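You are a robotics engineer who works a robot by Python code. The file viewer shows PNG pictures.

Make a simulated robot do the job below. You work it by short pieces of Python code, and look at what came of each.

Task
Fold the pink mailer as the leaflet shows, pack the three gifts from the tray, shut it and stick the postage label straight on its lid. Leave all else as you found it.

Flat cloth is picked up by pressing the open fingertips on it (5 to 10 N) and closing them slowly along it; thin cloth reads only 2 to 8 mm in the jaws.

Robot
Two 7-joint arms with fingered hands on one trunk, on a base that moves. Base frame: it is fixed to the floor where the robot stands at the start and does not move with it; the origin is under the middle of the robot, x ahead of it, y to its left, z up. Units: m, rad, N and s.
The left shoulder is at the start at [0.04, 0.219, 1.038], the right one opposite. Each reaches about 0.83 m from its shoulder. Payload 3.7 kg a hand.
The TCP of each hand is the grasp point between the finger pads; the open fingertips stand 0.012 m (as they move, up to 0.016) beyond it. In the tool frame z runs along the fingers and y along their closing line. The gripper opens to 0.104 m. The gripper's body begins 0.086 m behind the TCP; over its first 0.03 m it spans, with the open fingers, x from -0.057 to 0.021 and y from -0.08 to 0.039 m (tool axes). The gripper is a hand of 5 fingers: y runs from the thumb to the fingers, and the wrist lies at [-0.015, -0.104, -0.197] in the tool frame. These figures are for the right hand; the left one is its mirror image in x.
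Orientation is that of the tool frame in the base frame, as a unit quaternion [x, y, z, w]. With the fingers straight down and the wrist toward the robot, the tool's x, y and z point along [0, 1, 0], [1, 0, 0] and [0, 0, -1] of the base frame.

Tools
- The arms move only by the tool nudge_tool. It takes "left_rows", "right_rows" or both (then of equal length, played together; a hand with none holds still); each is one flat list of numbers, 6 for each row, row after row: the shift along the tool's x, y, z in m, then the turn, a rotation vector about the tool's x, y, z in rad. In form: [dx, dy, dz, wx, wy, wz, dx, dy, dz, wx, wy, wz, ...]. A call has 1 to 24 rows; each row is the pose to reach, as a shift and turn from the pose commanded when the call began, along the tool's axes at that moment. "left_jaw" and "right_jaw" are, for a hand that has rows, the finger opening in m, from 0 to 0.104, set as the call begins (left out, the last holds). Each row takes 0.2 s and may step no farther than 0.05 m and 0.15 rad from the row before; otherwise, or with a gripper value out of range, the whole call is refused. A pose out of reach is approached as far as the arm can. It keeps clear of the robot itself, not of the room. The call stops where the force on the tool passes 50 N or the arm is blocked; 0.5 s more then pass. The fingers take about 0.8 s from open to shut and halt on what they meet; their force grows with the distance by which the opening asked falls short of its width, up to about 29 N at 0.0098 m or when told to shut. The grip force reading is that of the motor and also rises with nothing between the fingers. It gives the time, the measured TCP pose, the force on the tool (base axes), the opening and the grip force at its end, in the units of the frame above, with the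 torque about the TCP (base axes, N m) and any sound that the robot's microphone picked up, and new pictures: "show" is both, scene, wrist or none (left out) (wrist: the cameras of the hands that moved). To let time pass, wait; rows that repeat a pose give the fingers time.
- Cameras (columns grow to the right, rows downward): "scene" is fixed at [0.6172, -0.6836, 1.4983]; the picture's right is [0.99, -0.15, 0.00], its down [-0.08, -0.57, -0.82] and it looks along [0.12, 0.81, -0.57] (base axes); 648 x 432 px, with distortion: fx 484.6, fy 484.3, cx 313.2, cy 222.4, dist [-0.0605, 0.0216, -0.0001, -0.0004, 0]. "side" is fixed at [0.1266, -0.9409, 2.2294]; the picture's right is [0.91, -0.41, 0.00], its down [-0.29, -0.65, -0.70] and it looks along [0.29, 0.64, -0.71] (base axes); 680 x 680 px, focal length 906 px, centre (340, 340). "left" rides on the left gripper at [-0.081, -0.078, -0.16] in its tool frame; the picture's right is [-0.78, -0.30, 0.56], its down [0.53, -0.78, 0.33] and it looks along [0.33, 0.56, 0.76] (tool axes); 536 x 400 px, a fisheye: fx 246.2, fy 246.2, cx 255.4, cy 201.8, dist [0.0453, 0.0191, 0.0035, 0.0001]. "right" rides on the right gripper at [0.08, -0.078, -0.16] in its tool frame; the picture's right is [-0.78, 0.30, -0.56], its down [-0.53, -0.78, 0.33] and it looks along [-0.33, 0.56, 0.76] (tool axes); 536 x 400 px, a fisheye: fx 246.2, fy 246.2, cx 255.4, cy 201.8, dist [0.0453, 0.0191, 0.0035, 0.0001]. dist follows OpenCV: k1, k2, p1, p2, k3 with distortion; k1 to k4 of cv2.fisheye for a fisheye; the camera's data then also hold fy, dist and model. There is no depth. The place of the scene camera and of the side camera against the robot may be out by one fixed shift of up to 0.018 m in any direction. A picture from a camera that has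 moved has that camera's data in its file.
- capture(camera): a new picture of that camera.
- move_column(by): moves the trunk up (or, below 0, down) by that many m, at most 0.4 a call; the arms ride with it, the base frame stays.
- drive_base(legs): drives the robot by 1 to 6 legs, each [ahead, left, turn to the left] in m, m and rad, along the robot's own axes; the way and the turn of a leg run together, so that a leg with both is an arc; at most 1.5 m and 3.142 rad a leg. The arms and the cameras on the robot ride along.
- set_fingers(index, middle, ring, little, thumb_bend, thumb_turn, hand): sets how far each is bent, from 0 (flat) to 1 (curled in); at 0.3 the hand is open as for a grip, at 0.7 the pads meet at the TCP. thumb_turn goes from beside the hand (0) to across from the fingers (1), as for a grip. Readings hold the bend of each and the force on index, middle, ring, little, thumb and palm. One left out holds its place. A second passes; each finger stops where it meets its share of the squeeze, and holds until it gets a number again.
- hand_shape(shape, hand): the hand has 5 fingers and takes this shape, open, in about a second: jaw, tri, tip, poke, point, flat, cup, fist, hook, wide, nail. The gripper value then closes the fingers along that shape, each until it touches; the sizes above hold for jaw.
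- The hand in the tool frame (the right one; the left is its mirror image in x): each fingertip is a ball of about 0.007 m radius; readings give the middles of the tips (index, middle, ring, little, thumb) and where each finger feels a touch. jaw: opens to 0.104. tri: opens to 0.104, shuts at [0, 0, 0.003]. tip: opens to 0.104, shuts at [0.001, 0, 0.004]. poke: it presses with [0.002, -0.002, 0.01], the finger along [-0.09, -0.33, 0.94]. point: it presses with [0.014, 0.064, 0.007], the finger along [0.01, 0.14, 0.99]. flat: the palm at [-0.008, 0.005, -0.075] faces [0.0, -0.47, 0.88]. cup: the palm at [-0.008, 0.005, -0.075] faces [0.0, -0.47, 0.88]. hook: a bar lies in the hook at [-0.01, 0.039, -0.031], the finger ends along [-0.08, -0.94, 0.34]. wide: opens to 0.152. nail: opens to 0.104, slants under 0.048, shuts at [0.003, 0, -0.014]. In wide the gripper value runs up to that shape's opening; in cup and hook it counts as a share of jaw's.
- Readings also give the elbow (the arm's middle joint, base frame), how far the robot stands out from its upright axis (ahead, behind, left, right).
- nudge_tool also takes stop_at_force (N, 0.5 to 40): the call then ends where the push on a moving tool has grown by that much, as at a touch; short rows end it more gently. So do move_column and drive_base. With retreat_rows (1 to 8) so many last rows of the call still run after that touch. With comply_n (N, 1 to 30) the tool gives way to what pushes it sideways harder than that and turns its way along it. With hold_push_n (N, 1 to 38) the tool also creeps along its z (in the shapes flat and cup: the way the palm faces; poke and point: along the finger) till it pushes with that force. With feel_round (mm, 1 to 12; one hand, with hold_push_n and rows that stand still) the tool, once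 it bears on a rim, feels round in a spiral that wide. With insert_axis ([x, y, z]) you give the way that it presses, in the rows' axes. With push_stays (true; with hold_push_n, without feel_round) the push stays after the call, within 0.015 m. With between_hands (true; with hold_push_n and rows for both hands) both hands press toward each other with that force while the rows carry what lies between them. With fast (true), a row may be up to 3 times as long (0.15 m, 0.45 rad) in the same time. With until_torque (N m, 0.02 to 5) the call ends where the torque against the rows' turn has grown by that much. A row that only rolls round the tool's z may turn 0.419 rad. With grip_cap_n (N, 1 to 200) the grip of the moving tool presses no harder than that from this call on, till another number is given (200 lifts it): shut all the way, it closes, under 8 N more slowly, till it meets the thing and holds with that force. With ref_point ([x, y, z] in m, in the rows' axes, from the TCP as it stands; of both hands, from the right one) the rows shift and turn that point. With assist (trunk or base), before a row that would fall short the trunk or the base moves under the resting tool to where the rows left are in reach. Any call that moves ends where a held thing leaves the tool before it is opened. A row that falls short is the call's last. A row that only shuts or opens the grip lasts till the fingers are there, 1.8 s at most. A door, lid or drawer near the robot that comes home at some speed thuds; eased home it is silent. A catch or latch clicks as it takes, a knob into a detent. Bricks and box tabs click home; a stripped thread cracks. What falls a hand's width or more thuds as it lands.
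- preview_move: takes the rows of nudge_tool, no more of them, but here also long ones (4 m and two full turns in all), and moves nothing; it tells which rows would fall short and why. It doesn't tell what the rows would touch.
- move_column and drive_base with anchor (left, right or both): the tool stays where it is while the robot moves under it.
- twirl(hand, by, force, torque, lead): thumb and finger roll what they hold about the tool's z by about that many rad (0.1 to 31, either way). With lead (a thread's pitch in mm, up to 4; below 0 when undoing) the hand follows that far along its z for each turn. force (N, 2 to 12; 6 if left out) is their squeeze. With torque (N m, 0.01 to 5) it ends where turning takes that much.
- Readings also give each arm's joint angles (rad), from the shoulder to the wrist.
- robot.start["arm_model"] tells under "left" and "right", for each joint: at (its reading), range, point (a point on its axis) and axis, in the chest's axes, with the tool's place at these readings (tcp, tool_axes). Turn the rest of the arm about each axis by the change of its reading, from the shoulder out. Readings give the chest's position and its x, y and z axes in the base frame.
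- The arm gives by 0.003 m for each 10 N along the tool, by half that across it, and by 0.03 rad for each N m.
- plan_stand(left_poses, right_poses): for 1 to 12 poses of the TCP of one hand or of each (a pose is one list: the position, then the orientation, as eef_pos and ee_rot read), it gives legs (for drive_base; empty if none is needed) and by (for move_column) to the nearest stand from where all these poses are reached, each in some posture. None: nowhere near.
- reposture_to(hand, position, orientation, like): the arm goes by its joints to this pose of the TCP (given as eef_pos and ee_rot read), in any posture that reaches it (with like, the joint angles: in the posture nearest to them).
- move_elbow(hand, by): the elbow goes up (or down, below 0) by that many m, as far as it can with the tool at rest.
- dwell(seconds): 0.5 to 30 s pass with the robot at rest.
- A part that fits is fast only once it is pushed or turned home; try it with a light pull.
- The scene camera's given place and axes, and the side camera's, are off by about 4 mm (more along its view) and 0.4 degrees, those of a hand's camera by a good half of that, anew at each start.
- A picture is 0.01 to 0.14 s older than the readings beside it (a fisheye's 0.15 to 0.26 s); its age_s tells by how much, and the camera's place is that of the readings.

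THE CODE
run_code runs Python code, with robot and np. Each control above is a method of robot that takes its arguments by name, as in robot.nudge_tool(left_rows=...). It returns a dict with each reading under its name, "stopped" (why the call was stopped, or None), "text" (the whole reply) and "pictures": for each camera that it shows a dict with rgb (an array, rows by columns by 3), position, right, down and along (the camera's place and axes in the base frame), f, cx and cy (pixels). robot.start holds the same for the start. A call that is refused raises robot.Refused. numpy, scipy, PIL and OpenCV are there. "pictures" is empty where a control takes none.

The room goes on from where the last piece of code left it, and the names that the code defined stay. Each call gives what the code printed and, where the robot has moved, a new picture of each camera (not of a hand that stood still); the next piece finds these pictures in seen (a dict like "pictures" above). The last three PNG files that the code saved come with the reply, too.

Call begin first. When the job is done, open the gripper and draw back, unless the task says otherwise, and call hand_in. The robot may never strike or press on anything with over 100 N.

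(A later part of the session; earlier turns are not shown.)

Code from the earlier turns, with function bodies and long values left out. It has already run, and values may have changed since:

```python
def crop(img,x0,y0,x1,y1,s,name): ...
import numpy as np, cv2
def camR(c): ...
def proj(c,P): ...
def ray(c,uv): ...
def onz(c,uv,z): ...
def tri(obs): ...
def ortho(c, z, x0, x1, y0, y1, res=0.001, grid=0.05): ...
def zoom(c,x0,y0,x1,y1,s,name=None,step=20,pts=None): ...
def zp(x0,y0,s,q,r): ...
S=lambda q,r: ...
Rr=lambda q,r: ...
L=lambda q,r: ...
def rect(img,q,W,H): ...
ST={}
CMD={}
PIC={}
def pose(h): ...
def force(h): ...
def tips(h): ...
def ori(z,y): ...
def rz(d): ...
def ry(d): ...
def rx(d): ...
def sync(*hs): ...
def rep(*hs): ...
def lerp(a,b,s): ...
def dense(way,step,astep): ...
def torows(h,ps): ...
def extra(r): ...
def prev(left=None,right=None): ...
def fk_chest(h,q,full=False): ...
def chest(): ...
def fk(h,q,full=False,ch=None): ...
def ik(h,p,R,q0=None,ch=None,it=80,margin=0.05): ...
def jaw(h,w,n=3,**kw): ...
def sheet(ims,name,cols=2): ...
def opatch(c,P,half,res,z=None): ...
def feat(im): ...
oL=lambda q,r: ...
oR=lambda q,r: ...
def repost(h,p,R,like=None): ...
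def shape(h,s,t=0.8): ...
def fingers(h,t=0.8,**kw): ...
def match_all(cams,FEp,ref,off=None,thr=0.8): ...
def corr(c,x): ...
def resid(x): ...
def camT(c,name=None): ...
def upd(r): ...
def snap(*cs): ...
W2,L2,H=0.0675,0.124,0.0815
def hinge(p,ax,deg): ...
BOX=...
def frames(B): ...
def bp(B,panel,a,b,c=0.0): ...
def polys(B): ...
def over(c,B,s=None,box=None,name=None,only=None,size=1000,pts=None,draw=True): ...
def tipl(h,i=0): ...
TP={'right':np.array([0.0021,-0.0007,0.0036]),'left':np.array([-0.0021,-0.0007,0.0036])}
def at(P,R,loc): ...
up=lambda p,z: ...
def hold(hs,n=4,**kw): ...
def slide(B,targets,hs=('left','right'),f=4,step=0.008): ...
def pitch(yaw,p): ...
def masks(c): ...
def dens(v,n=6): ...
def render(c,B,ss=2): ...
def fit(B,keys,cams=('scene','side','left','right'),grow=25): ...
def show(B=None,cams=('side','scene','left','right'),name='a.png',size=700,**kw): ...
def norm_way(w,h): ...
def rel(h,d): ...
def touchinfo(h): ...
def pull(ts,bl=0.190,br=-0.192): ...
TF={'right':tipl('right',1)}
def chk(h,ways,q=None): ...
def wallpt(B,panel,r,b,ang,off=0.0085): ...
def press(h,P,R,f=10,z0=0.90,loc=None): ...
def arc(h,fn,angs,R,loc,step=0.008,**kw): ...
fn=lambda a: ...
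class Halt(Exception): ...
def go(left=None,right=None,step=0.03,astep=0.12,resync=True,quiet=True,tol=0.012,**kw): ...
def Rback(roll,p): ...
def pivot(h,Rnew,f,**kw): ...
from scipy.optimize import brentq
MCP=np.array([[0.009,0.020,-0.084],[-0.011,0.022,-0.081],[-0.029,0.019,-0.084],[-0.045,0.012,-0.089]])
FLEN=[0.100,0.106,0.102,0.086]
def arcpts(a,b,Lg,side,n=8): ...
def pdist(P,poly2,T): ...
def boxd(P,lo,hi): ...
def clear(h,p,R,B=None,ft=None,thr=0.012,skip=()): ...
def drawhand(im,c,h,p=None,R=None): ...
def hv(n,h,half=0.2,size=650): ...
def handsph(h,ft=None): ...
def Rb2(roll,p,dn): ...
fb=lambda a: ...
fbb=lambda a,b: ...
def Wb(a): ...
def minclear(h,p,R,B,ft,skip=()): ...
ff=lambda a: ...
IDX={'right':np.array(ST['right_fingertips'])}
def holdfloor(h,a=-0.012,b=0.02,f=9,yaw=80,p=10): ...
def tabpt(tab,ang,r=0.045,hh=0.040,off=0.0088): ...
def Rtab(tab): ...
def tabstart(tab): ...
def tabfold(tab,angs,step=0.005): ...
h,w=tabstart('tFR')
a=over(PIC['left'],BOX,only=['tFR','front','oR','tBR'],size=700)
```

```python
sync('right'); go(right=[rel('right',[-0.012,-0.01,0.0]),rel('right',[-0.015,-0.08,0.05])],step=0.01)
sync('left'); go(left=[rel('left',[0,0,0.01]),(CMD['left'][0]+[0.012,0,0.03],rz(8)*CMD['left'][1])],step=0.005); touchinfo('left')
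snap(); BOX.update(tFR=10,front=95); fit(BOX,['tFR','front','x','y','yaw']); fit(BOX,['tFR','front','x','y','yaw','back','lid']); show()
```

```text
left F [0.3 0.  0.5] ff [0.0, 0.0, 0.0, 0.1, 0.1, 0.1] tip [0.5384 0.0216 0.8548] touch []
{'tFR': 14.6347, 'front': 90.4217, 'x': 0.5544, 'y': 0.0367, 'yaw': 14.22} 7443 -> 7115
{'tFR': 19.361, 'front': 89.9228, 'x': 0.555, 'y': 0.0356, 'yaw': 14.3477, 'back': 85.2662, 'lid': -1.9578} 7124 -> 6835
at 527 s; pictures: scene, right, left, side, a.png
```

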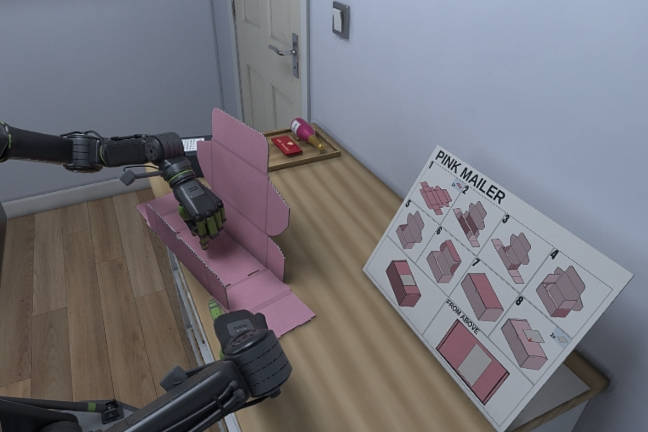

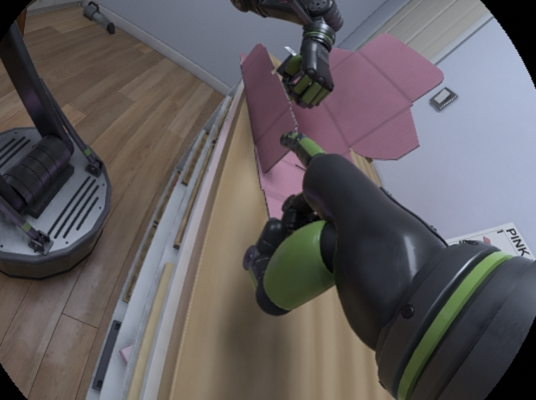

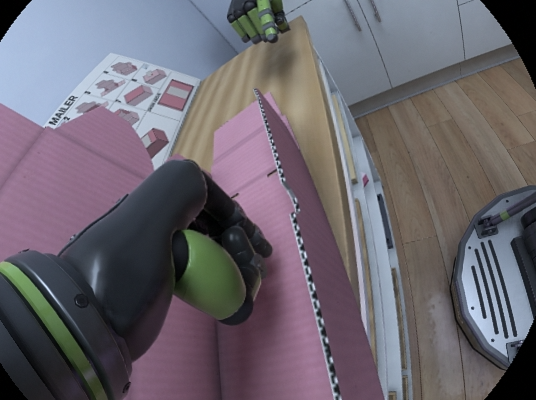

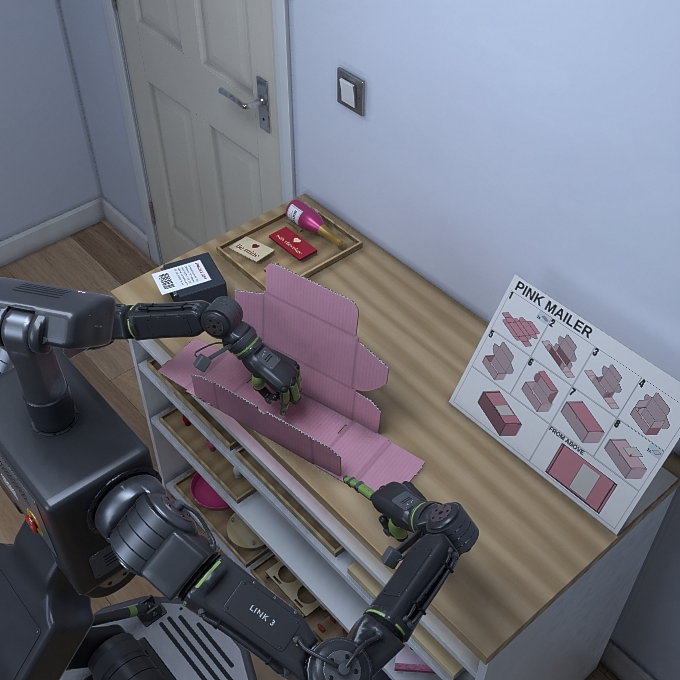

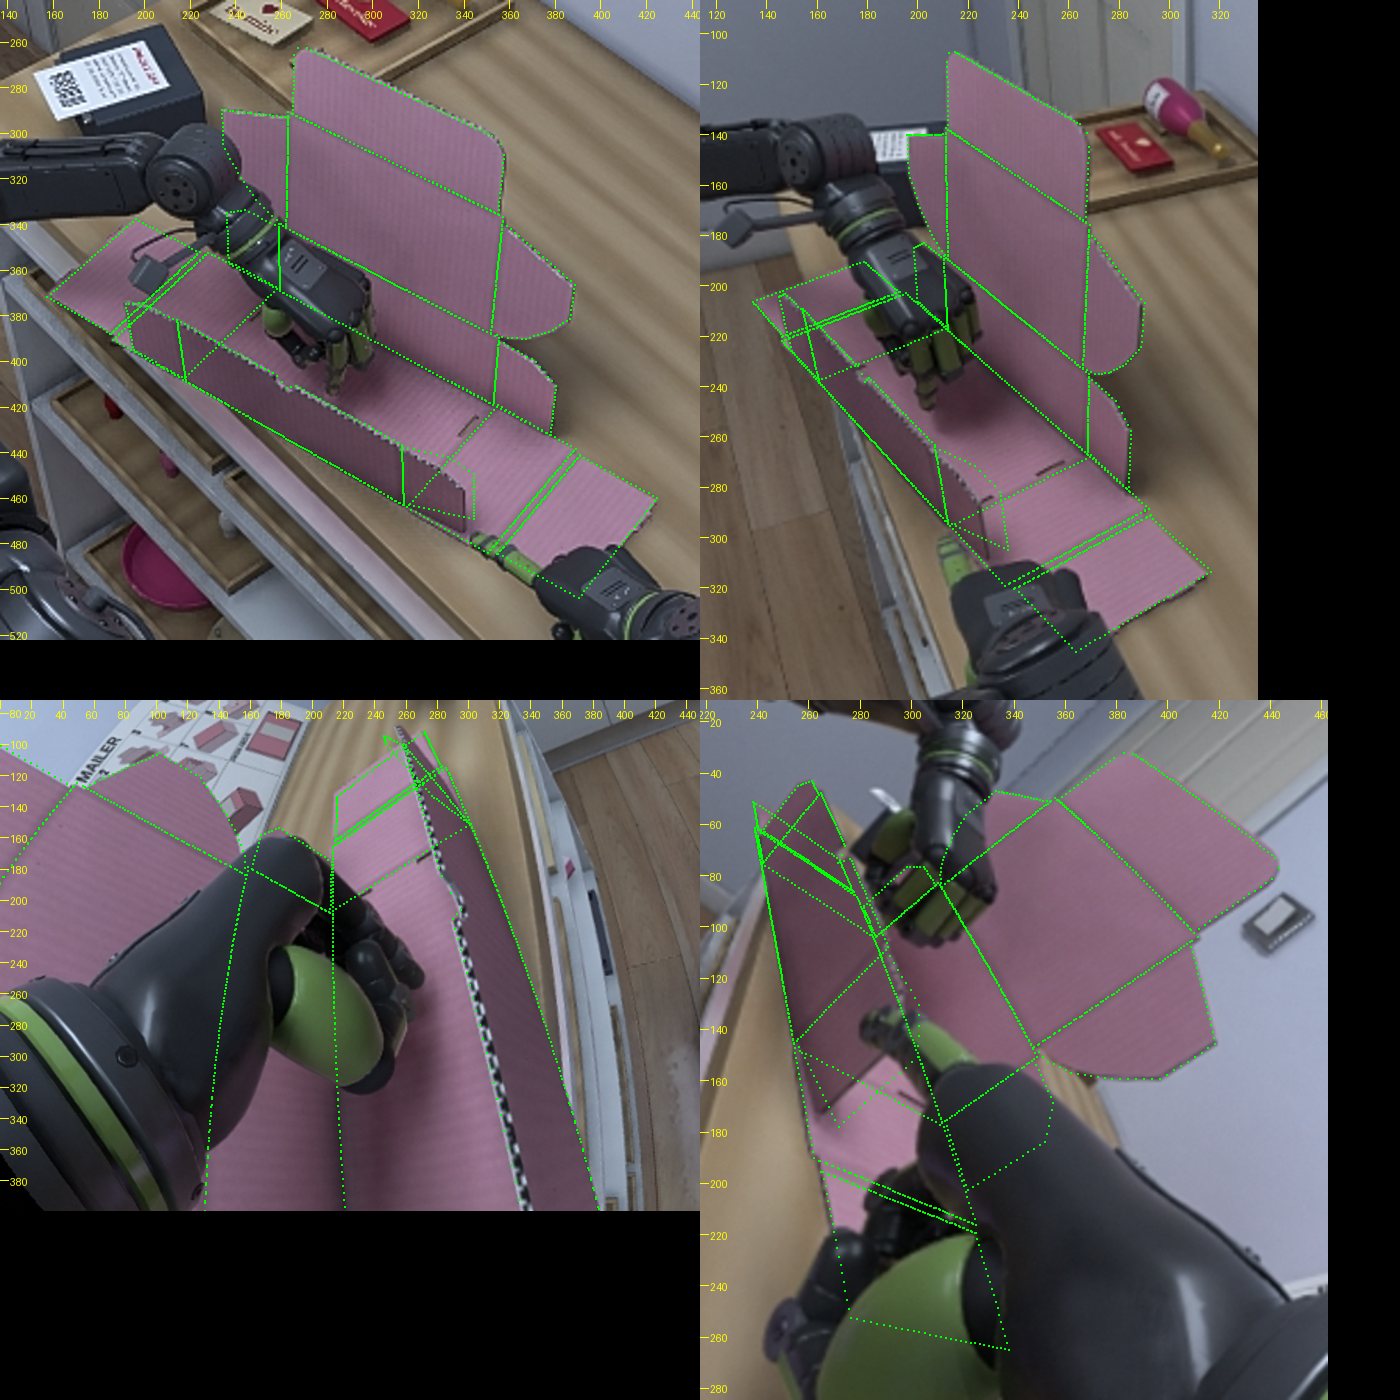

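```python
BOX['tFR']=7
_hs2=handsph
def fingerpts(m,t,Lg):
    l=np.array([0.46,0.29,0.25])*Lg; u=t-m; d=np.linalg.norm(u); u=u/d; v=np.array([0,u[2],-u[1]]); v-=u*(v@u); v/=np.linalg.norm(v)
    def ch(t_): a=np.array([0,-t_,-1.8*t_]); return np.cumsum(np.c_[l*np.cos(a),l*np.sin(a)],0)
    th=0 if d>=Lg else brentq(lambda t_:np.linalg.norm(ch(t_)[-1])-max(d,0.026),0,1.9)
    J=ch(th); a=-np.arctan2(J[-1,1],J[-1,0]); J=J@np.array([[np.cos(a),np.sin(a)],[-np.sin(a),np.cos(a)]]); J=np.vstack([m,m+np.outer(J[:,0],u)+np.outer(J[:,1],v)]); J[-1]=t
    return [J[0]+(J[1]-J[0])*s for s in (0,.25,.5,.75)]+[J[1],(J[1]+J[2])/2,J[2],(J[2]+J[3])/2,J[3]]
def handsph(h,ft=None):
    C,r,nm=_hs2(h,ft); ft=np.array(ST[h+'_fingertips'] if ft is None else ft,float); m=np.array([1,1,1]) if h=='right' else np.array([-1,1,1])
    for i in range(4): C[12+9*i:21+9*i]=np.array(fingerpts(MCP[i],ft[i]*m,FLEN[i]))*m
    return C,r,nm
sync(); go(left=[rel('left',[0,0,0.11]),(CMD['left'][0]+[-0.08,0.20,0.11],pitch(-70,0))]); fingers('left',0,index=0.0)
go(right=rel('right',[0,0,0.06])); shape('right','poke',1.5); print(ST['left_fingertips'],ST['right_fingertips'])
IDX['left']=np.array(ST['left_fingertips'])
def Rtab(tab,a=0):
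    s=1 if tab[2]=='R' else -1
    return rz(BOX['yaw'])*pitch(s*(84 if tab[1]=='F' else np.interp(a,[0,45,110],[94,90,68])),-10)
def tabpt(tab,ang,r=0.050,hh=0.0135,off=0.0088):
    sa=-1 if tab[1]=='F' else 1; sb=1 if tab[2]=='L' else -1
    return bp(dict(BOX,front=90,back=90,**{tab:ang}),tab,sa*(W2+hh),sb*(0.1205+r),-off)
for tab in ('tBL','tFL'):
    A=(-16,0,45,70,90,110,128); w=[at(tabpt(tab,a),Rtab(tab,a),IDX['left'][0]) for a in A]
    for x,a in zip(w,A): print(tab,a,clear('left',*x,dict(BOX,**{'tBL':92,tab:max(a,0)}),thr=0.006))
    chk('left',w[::3])
```

```text
[[-0.012, 0.0966, -0.0252], [0.0099, -0.0044, -0.0474], [0.0247, -0.0071, -0.055], [0.0368, -0.0074, -0.0607], [-0.0057, -0.0027, -0.041]] [[0.0017, -0.0005, 0.0031], [-0.0092, -0.0045, -0.0475], [-0.025, -0.0071, -0.0566], [-0.0368, -0.0085, -0.0626], [0.0066, -0.0035, -0.0412]]
tBL -16 
tBL 0 tBL-index -3
tBL 45 tBL-indexT -1, oL-indexT 5
tBL 70 tBL-indexT -0, oL-indexT 5
tBL 90 floor-indexT 6, tBL-indexT 0, oL-indexT 5
tBL 110 floor-indexT 5, tBL-indexT 1
tBL 128 floor-indexT 5, tBL-indexT 1
left err 0.0000 q [ 0.94  0.86 -0.78  1.29  1.54 -1.51 -1.14] elbow [0.31 0.44 1.01] wrist [0.6  0.39 1.04]
left err 0.0002 q [ 0.71  1.08 -0.73  1.8   1.5  -1.31 -0.65] elbow [0.24 0.48 1.01] wrist [0.5  0.35 1.04]
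left err 0.0001 q [ 0.71  1.02 -0.78  1.98  1.28 -1.27 -0.19] elbow [0.25 0.47 1.  ] wrist [0.48 0.29 1.04]
tFL -16 
tFL 0 tFL-index -1
tFL 45 tFL-indexT 0, oL-indexT 5
tFL 70 tFL-indexT 0, oL-indexT 5
tFL 90 floor-indexT 6, tFL-indexT 0, oL-indexT 5
tFL 110 floor-indexT 5, tFL-indexT 0
tFL 128 floor-indexT 5, tFL-indexT 0
left err 0.0002 q [ 0.45  1.43 -0.7   2.21  1.57 -1.04 -0.56] elbow [0.16 0.52 1.08] wrist [0.39 0.34 1.04]
left err 0.0000 q [ 0.59  1.16 -0.67  1.97  1.51 -1.27 -0.61] elbow [0.22 0.49 1.02] wrist [0.46 0.34 1.04]
left err 0.0001 q [ 0.67  1.01 -0.73  1.97  1.4  -1.34 -0.49] elbow [0.25 0.47 0.99] wrist [0.48 0.29 1.04]
at 535 s; pictures: scene, right, left, side
```

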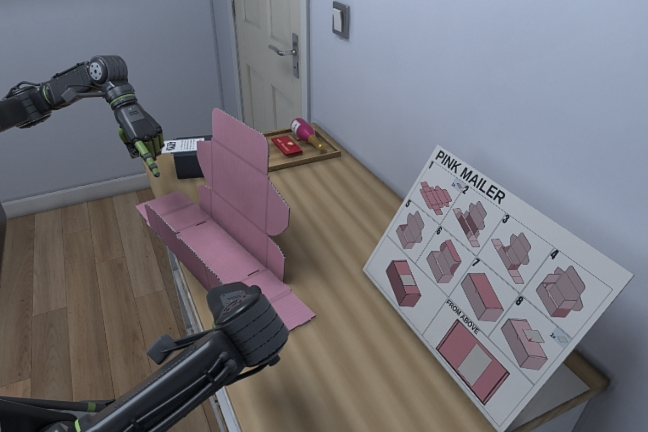

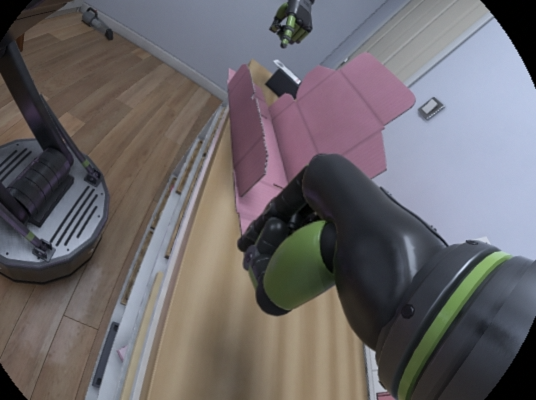

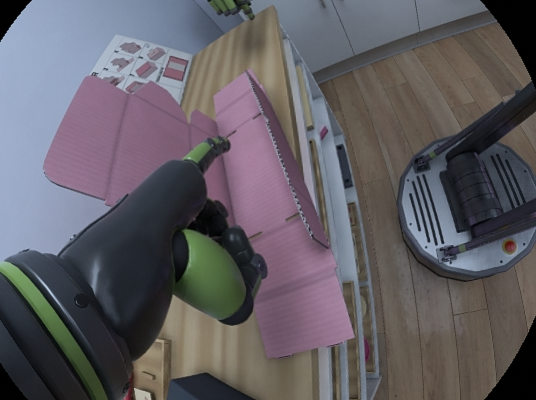

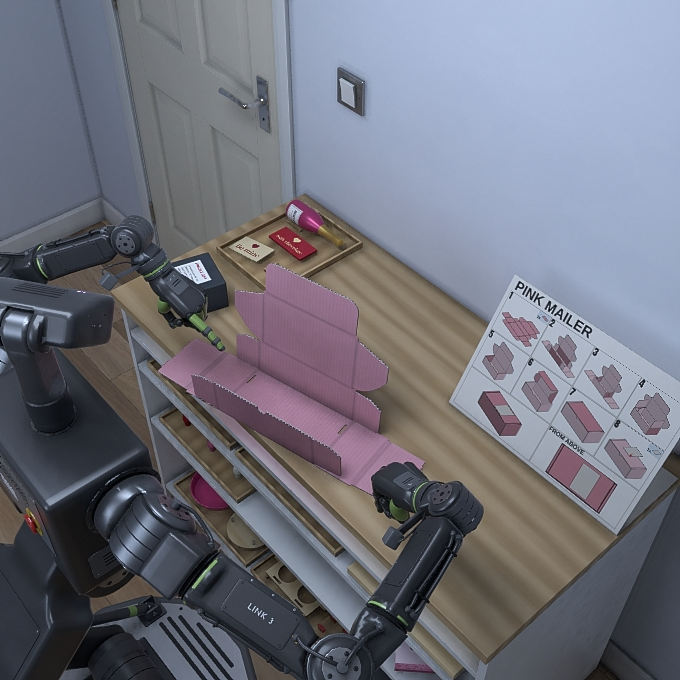

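```python
def Rtab(tab,a=0):
    s=1 if tab[2]=='R' else -1
    return rz(BOX['yaw'])*pitch(s*(np.interp(a,[0,45],[72,84]) if tab[1]=='F' else np.interp(a,[0,45,110],[104,92,70])),-10)
def tabstart(tab):
    h='right' if tab[2]=='R' else 'left'; s=1 if h=='left' else -1; P=tabpt(tab,-14); d=rz(BOX['yaw']).apply([0,s,0])
    w=[at(P+d*0.04+[0,0,0.06],Rtab(tab),IDX[h][0]),at(P+d*0.03+[0,0,0.005],Rtab(tab),IDX[h][0]),at(P,Rtab(tab),IDX[h][0])]
    for x in w: print('start',clear(h,*x))
    return h,w
def tabfold(tab,angs,step=0.004):
    h='right' if tab[2]=='R' else 'left'; arc(h,lambda a:tabpt(tab,a),angs,lambda a:Rtab(tab,a),IDX[h][0],step=step,astep=0.06)
go(right=at(bp(BOX,'floor',-0.012,-0.12,0.16),rz(BOX['yaw'])*pitch(75,10),TP['right']))
holdfloor('right',b=0.015,f=13,yaw=75,p=12)
h,w=tabstart('tBL'); r=prev(left=w); assert 'every row' in r['text']
go(left=w); tabfold('tBL',[0,10]); tabfold('tBL',[20,30,40]); snap(); BOX.update(tBL=38,back=90); fit(BOX,['x','y','yaw','back','lid'])
show(only=['tBL','oL','tFL'])
```

```text
hold 
hold front-thumb 10
right F [-3.4  0.9 14. ] ff [13.5, 0.1, 0.1, 0.0, 0.0, 0.0] tip [0.5397 0.049  0.8296] touch ['right_touch: [[0.0057, 0.0035, 0.0119], -, -, -, -]']
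start 
start disp-thumb -3
start tBL-index 10, table-indexT 7
every row is in reach
left fingertips at the last pose, as now bent (base frame): [[0.51, 0.38, 0.834], [0.503, 0.477, 0.873], [0.518, 0.483, 0.882], [0.53, 0.487, 0.888], [0.489, 0.473, 0.867]]
10 left F [ 0.3 -0.5 -0.8] ff [0.5, 0.0, 0.0, 0.1, 0.1, 0.1] tip [0.5791 0.2213 0.8325] touch ['left_touch: [[-0.0184, 0.0888, -0.0379], -, -, -, -]']
40 left F [ 0.1  1.2 -0.1] ff [1.1, 0.1, 0.0, 0.0, 0.0, 0.0] tip [0.5567 0.2004 0.8391] touch ['left_touch: [[-0.0172, 0.1103, -0.0332], -, -, -, -]']
{'x': 0.553, 'y': 0.0373, 'yaw': 13.7851, 'back': 83.9155, 'lid': 0.2158} 16489 -> 8850
at 552 s; pictures: scene, right, left, side, a.png
```

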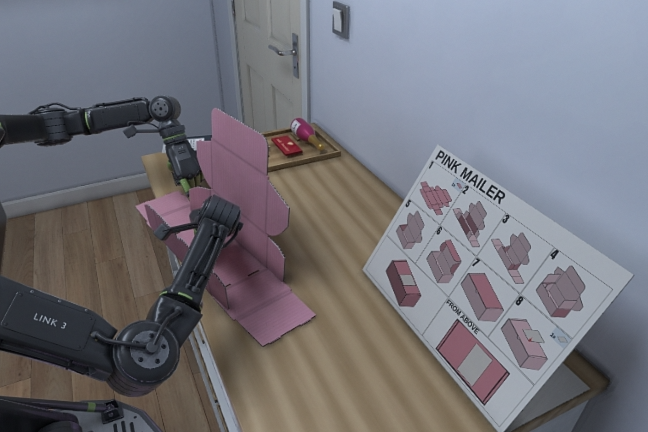

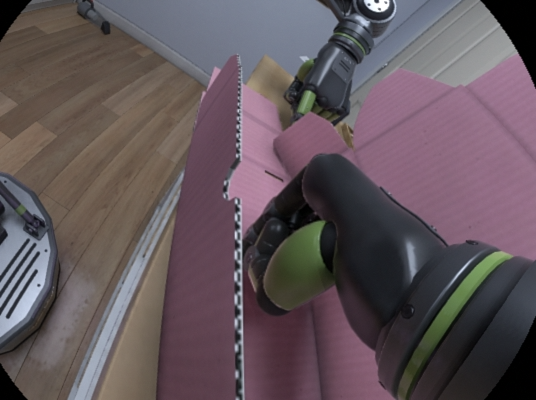

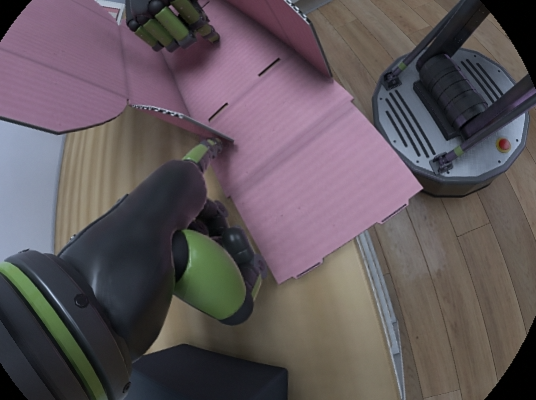

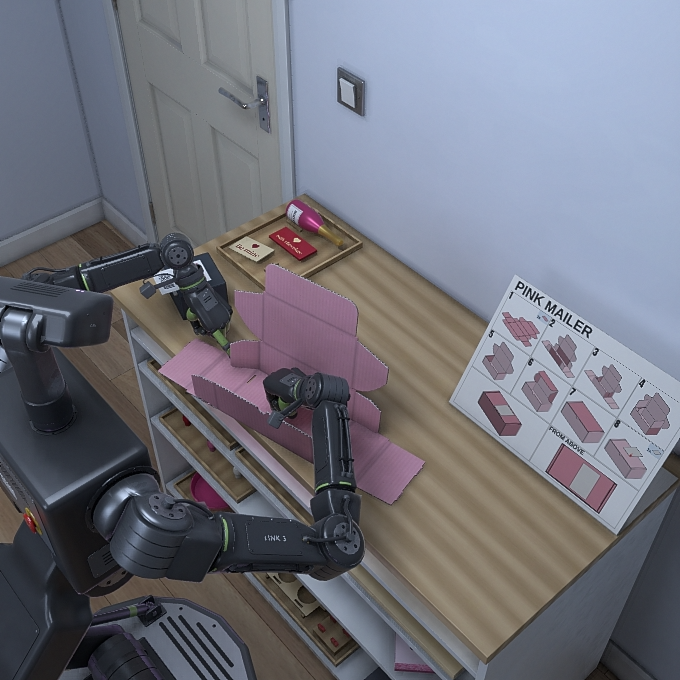

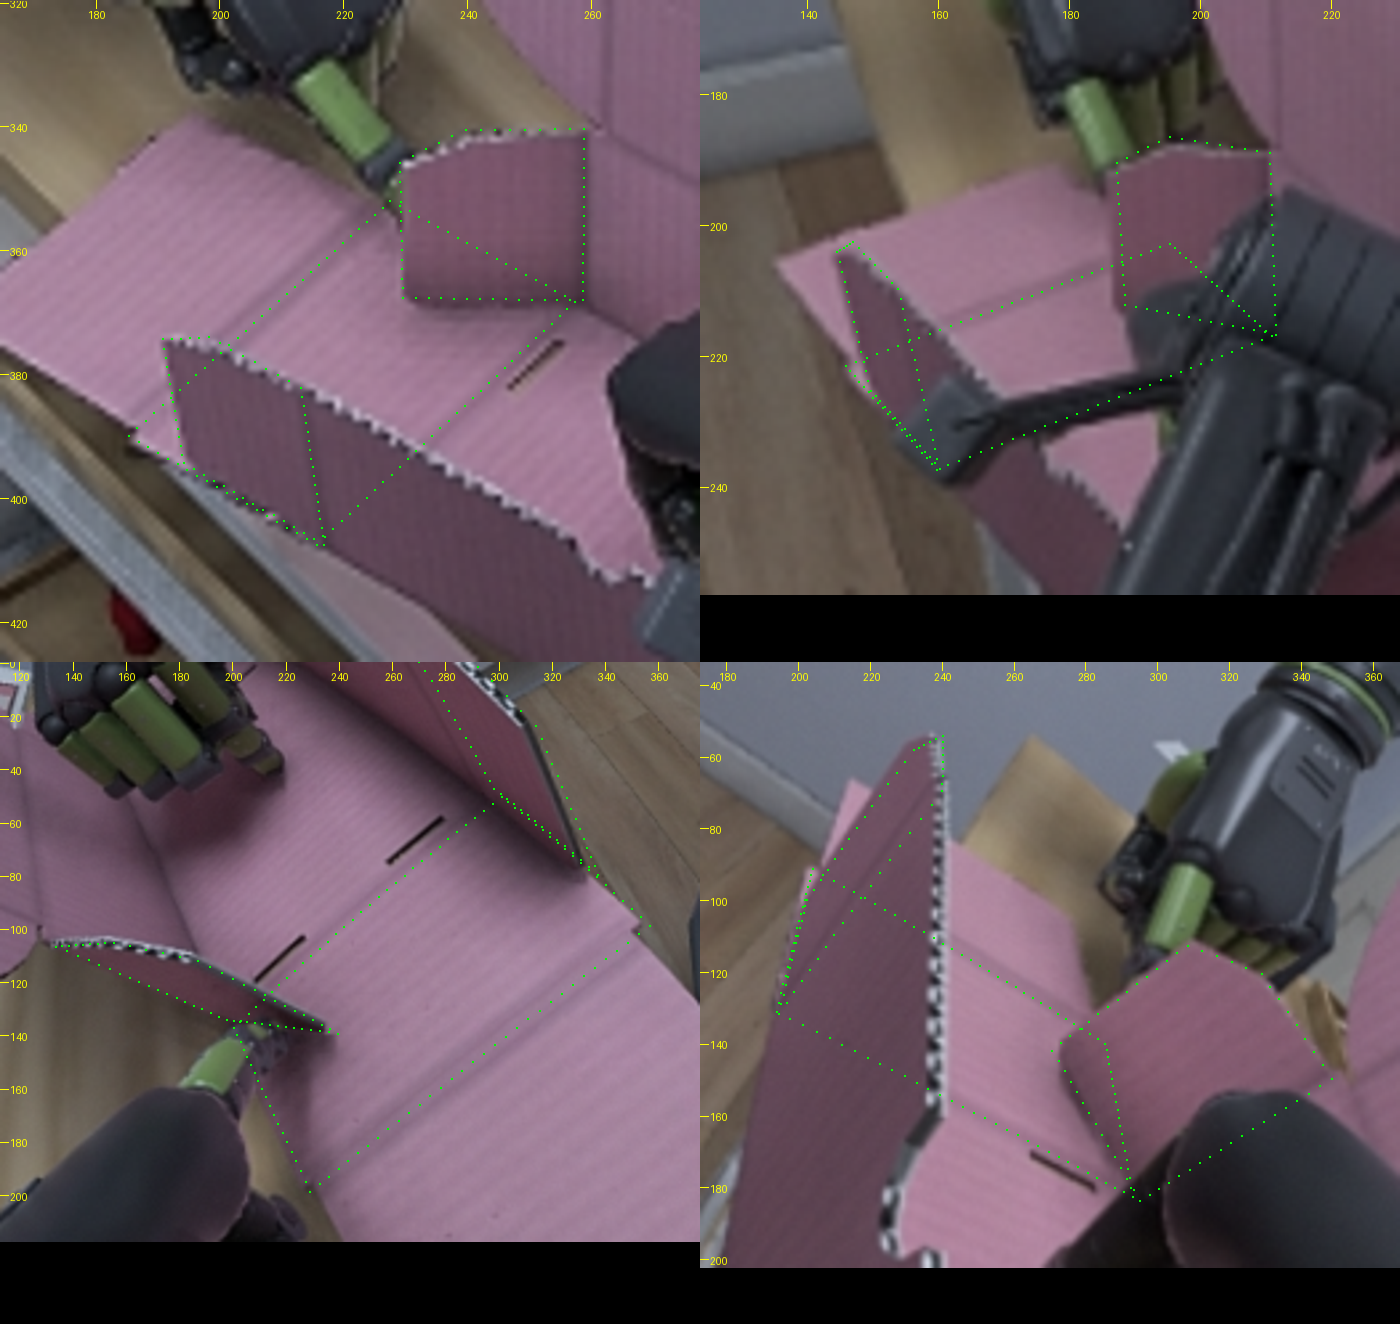

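```python
def gradmap(c):
    f=np.log(c['rgb'].astype(np.float32)+12); g=0
    for k in range(3):
        a=cv2.GaussianBlur(f[...,k],(0,0),0.7); g=g+cv2.Sobel(a,cv2.CV_32F,1,0)**2+cv2.Sobel(a,cv2.CV_32F,0,1)**2
    g=np.minimum(np.sqrt(g),1.2); pk,_=masks(c); dark=cv2.dilate(((c['rgb'].max(2)<95)&(pk<0.1)|(c['rgb'][...,1]>c['rgb'][...,0].astype(int)+8)).astype(np.uint8),np.ones((1,1),np.uint8))
    occ=cv2.dilate(cv2.morphologyEx(dark,cv2.MORPH_OPEN,np.ones((5,5),np.uint8)),np.ones((7,7),np.uint8))
    return cv2.GaussianBlur(g*(1-occ)+0.25*occ,(0,0),0.8)
def edgepts(B,panel):
    v=polys(B)[panel]; ed={'t':[(1,2),(2,3),(3,4)],'i':[(1,2),(2,3),(3,0)],'o':[(1,2),(3,0)],'w':[(1,2),(2,3),(3,4),(4,5),(5,6)]}
    e=[(2,3),(5,6)] if panel=='front' else [(i,i+1) for i in range(1,7)]+[(7,0)] if panel=='tuck' else ed[panel[0]]
    return np.vstack([v[i]+(v[j]-v[i])*np.linspace(0,1,max(2,int(np.linalg.norm(v[i]-v[j])/0.002)))[:,None] for i,j in e])
def scan(key,lo,hi,panel=None,cams=('side','scene','left','right'),B=None):
    B=B or BOX; A=np.arange(lo,hi+.1,1.0); S=[]
    for n in cams:
        g=gradmap(PIC[n]); s=[]
        for a in A:
            uv=proj(PIC[n],edgepts(dict(B,**{key:a}),panel or key)).astype(np.float32)
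            s.append(cv2.remap(g,uv[:,0][None],uv[:,1][None],cv2.INTER_LINEAR,borderValue=0.25).mean())
        S.append(np.array(s))
    t=sum(S); B[key]=float(A[t.argmax()]); print(key,B[key],{n:(float(A[s.argmax()]),round(float(s.max()),2)) for n,s in zip(cams,S)})
scan('tBL',10,70)
tabfold('tBL',[55,70,85]); tabfold('tBL',[100,115,128]); snap(); fit(BOX,['x','y','yaw','back','lid']); scan('tBL',90,145)
tabfold('tBL',[115,100,85,72]); snap(); scan('tBL',60,120); show(only=['tBL','oL','tFL'])
```

```text
tBL 38.0 {'side': (45.0, 0.81), 'scene': (50.0, 0.6), 'left': (38.0, 1.08), 'right': (39.0, 0.53)}
85 left F [-1.2  0.9 -0.5] ff [0.8, 0.0, 0.0, 0.0, 0.0, 0.0] tip [0.5323 0.1659 0.8354] touch ['left_touch: [[-0.0215, 0.1045, -0.0371], -, -, -, -]']
128 left F [1.2 1.1 0.3] ff [3.3, 0.1, 0.1, 0.1, 0.0, 0.1] tip [0.5586 0.1469 0.8297] touch ['left_touch: [[-0.004, 0.0928, -0.0239], -, -, -, -]']
{'x': 0.5532, 'y': 0.0374, 'yaw': 14.0242, 'back': 64.9788, 'lid': 4.1681} 28104 -> 12314
tBL 112.0 {'side': (117.0, 1.1), 'scene': (111.0, 0.81), 'left': (115.0, 0.59), 'right': (110.0, 0.91)}
72 left F [ 0.9 -0.4  0.2] ff [0.0, 0.0, 0.1, 0.1, 0.1, 0.0] tip [0.5431 0.1855 0.8308] touch []
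tBL 117.0 {'side': (117.0, 0.93), 'scene': (94.0, 0.51), 'left': (81.0, 0.69), 'right': (117.0, 0.47)}
at 564 s; pictures: scene, left, side, a.png
```

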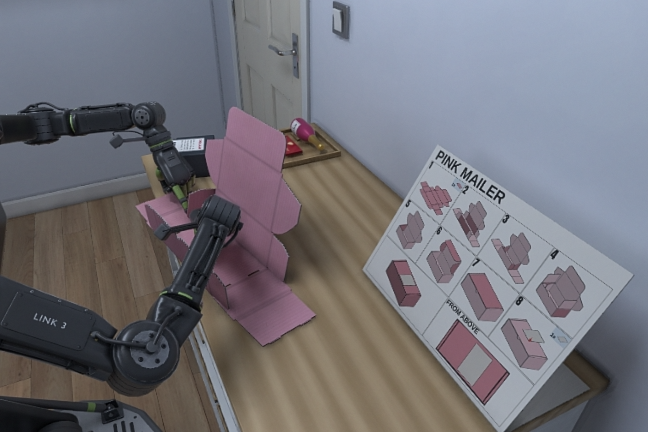

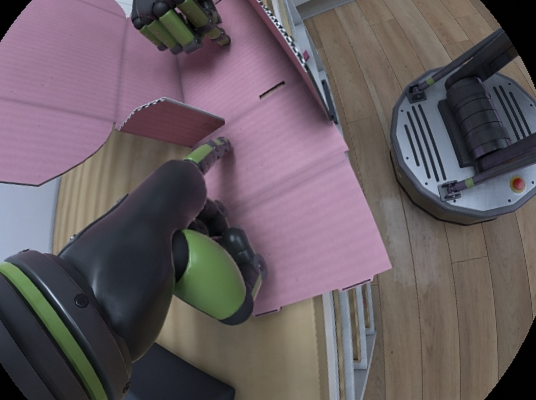

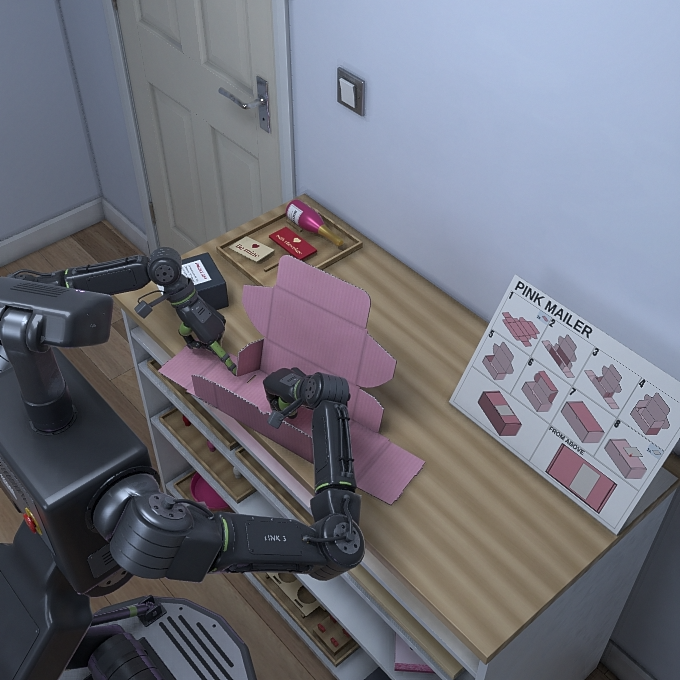

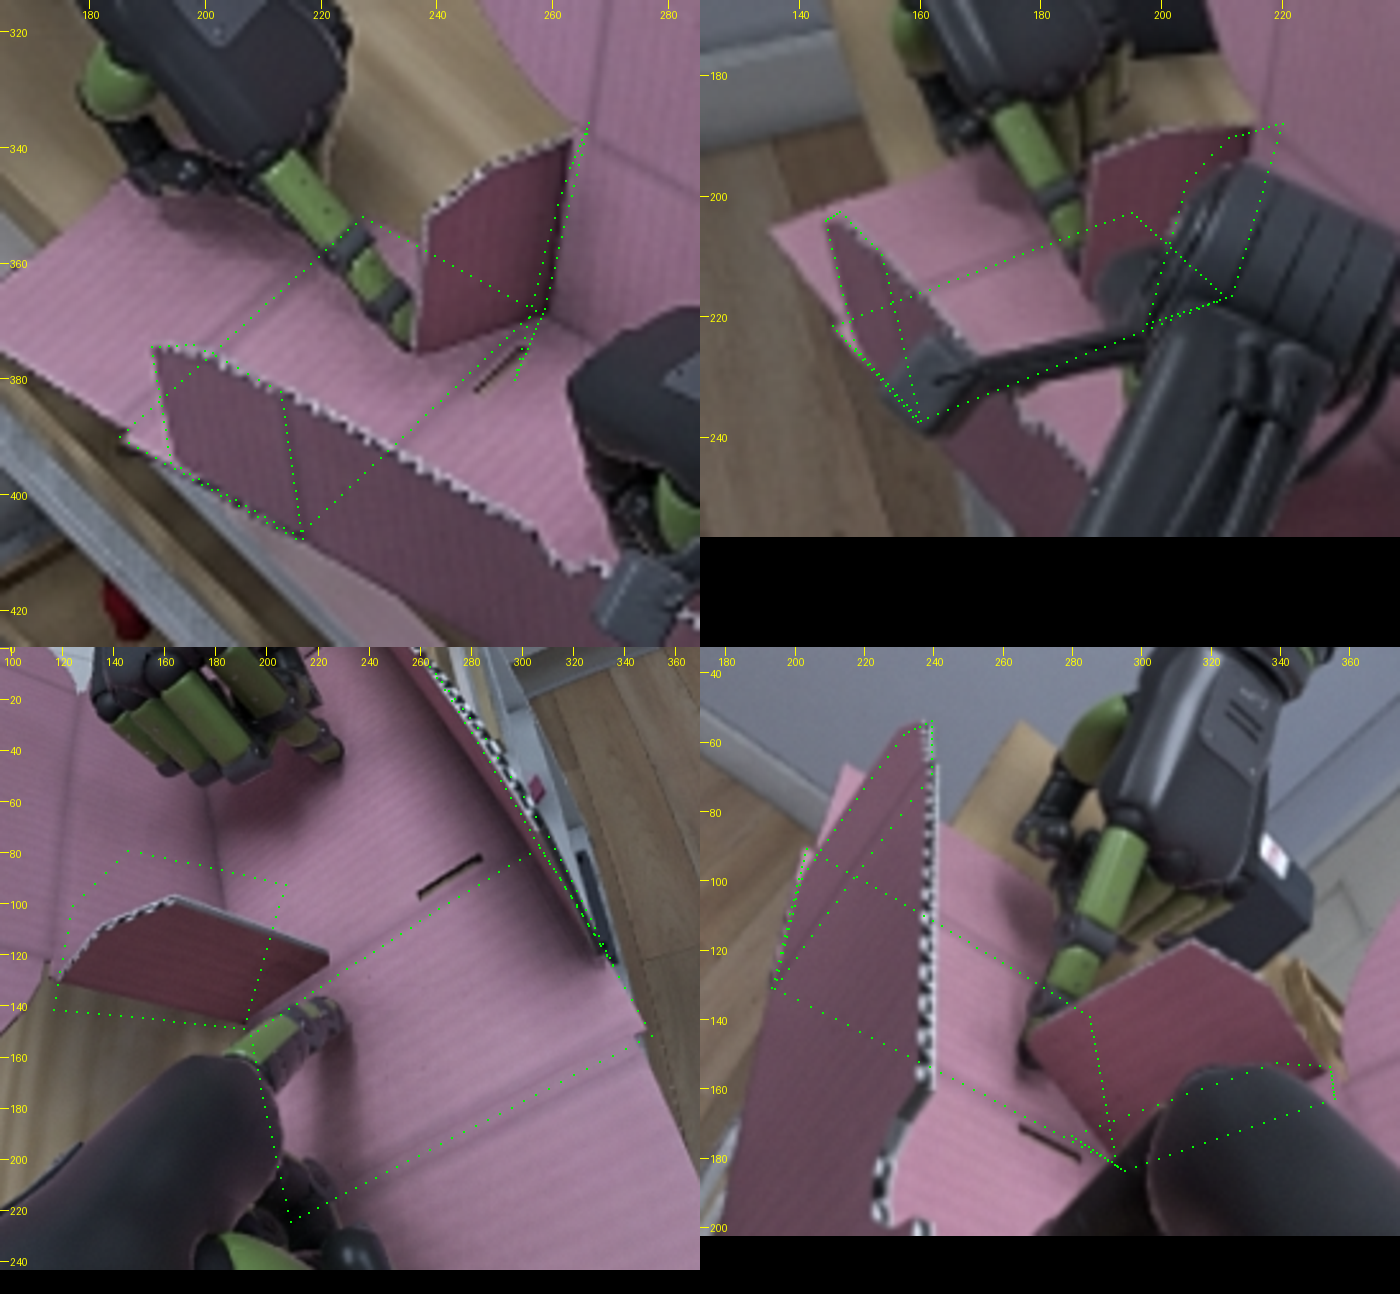

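```python
BOX.update(tBL=75,back=75); fit(BOX,['x','y','yaw','back','lid']); scan('tBL',50,100); fit(BOX,['back','lid','tBL']); scan('tBL',50,100); show()
print(tips('left')[0],ST['left_fingertips'][0])
```

```text
{'x': 0.5531, 'y': 0.0363, 'yaw': 14.0319, 'back': 74.7448, 'lid': 0.3751} 11638 -> 9286
tBL 76.0 {'side': (79.0, 1.07), 'scene': (81.0, 0.61), 'left': (76.0, 1.08), 'right': (74.0, 0.67)}
{'back': 75.565, 'lid': -1.1459, 'tBL': 72.7296} 9468 -> 9386
tBL 76.0 {'side': (79.0, 1.07), 'scene': (79.0, 0.62), 'left': (75.0, 1.07), 'right': (76.0, 0.69)}
[0.5431 0.1855 0.8308] [-0.012, 0.0957, -0.0241]
at 564 s; pictures: a.png
```

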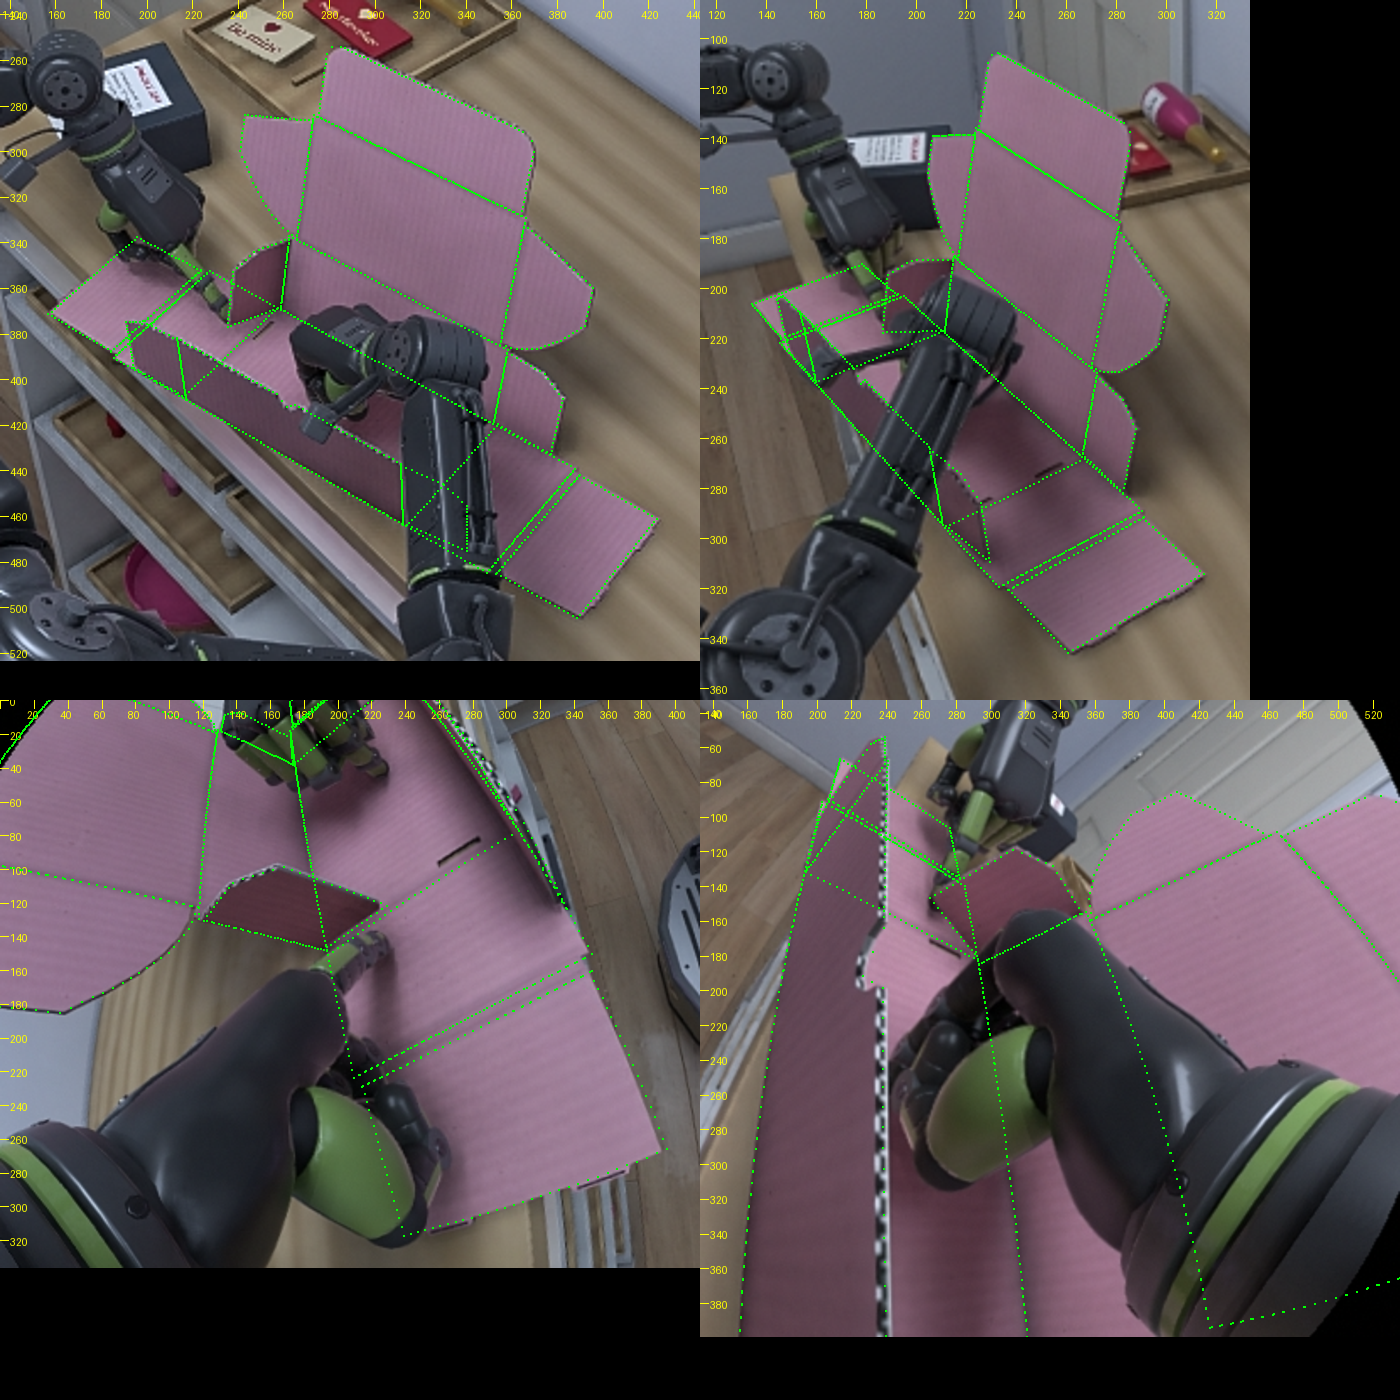

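```python
def tabpath(tab,items,step=0.004):
    h='right' if tab[2]=='R' else 'left'
    go(**{h:[at(tabpt(tab,a,r,hh),Rtab(tab,a),IDX[h][0]) for a,r,hh in items]},step=step,astep=0.06,resync=False); print(items[-1],end=' '); touchinfo(h)
sync('left')
tabpath('tBL',[(62,0.040,0.025),(62,0.038,0.058)])
for it in [(78,0.038,0.056),(88,0.040,0.046),(98,0.042,0.036)]:
    tabpath('tBL',[it]); snap(); fit(BOX,['back','lid'],cams=('side','scene')); scan('tBL',it[0]-20,it[0]+15)
show(only=['tBL','oL','tFL'])
```

```text
(62, 0.038, 0.058) left F [-0.4  0.4 -0.5] ff [0.0, 0.0, 0.0, 0.0, 0.0, 0.1] tip [0.5525 0.188  0.8786] touch []
(78, 0.038, 0.056) left F [-0.1  0.8  0.1] ff [0.2, 0.1, 0.0, 0.0, 0.0, 0.0] tip [0.548  0.1776 0.8759] touch []
{'back': 77.893, 'lid': -2.6238} 3790 -> 3399
tBL 80.0 {'side': (83.0, 0.98), 'scene': (82.0, 0.8), 'left': (79.0, 1.07), 'right': (80.0, 0.69)}
(88, 0.04, 0.046) left F [ 0.4 -0.8 -1.2] ff [0.3, 0.0, 0.1, 0.0, 0.1, 0.1] tip [0.5456 0.1714 0.8684] touch ['left_touch: [[-0.0159, 0.1034, -0.0235], -, -, -, -]']
{'back': 78.4595, 'lid': -0.3222} 4162 -> 3451
tBL 85.0 {'side': (88.0, 0.96), 'scene': (84.0, 0.75), 'left': (84.0, 1.12), 'right': (87.0, 0.73)}
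(98, 0.042, 0.036) left F [-0.6  0.3 -0.5] ff [0.5, 0.0, 0.0, 0.1, 0.1, 0.1] tip [0.5454 0.1615 0.8584] touch ['left_touch: [[-0.0175, 0.1043, -0.0252], -, -, -, -]']
{'back': 79.4679, 'lid': -1.2819} 3371 -> 3325
tBL 98.0 {'side': (100.0, 1.01), 'scene': (103.0, 0.59), 'left': (98.0, 0.97), 'right': (97.0, 0.75)}
at 571 s; pictures: scene, left, side, a.png
```

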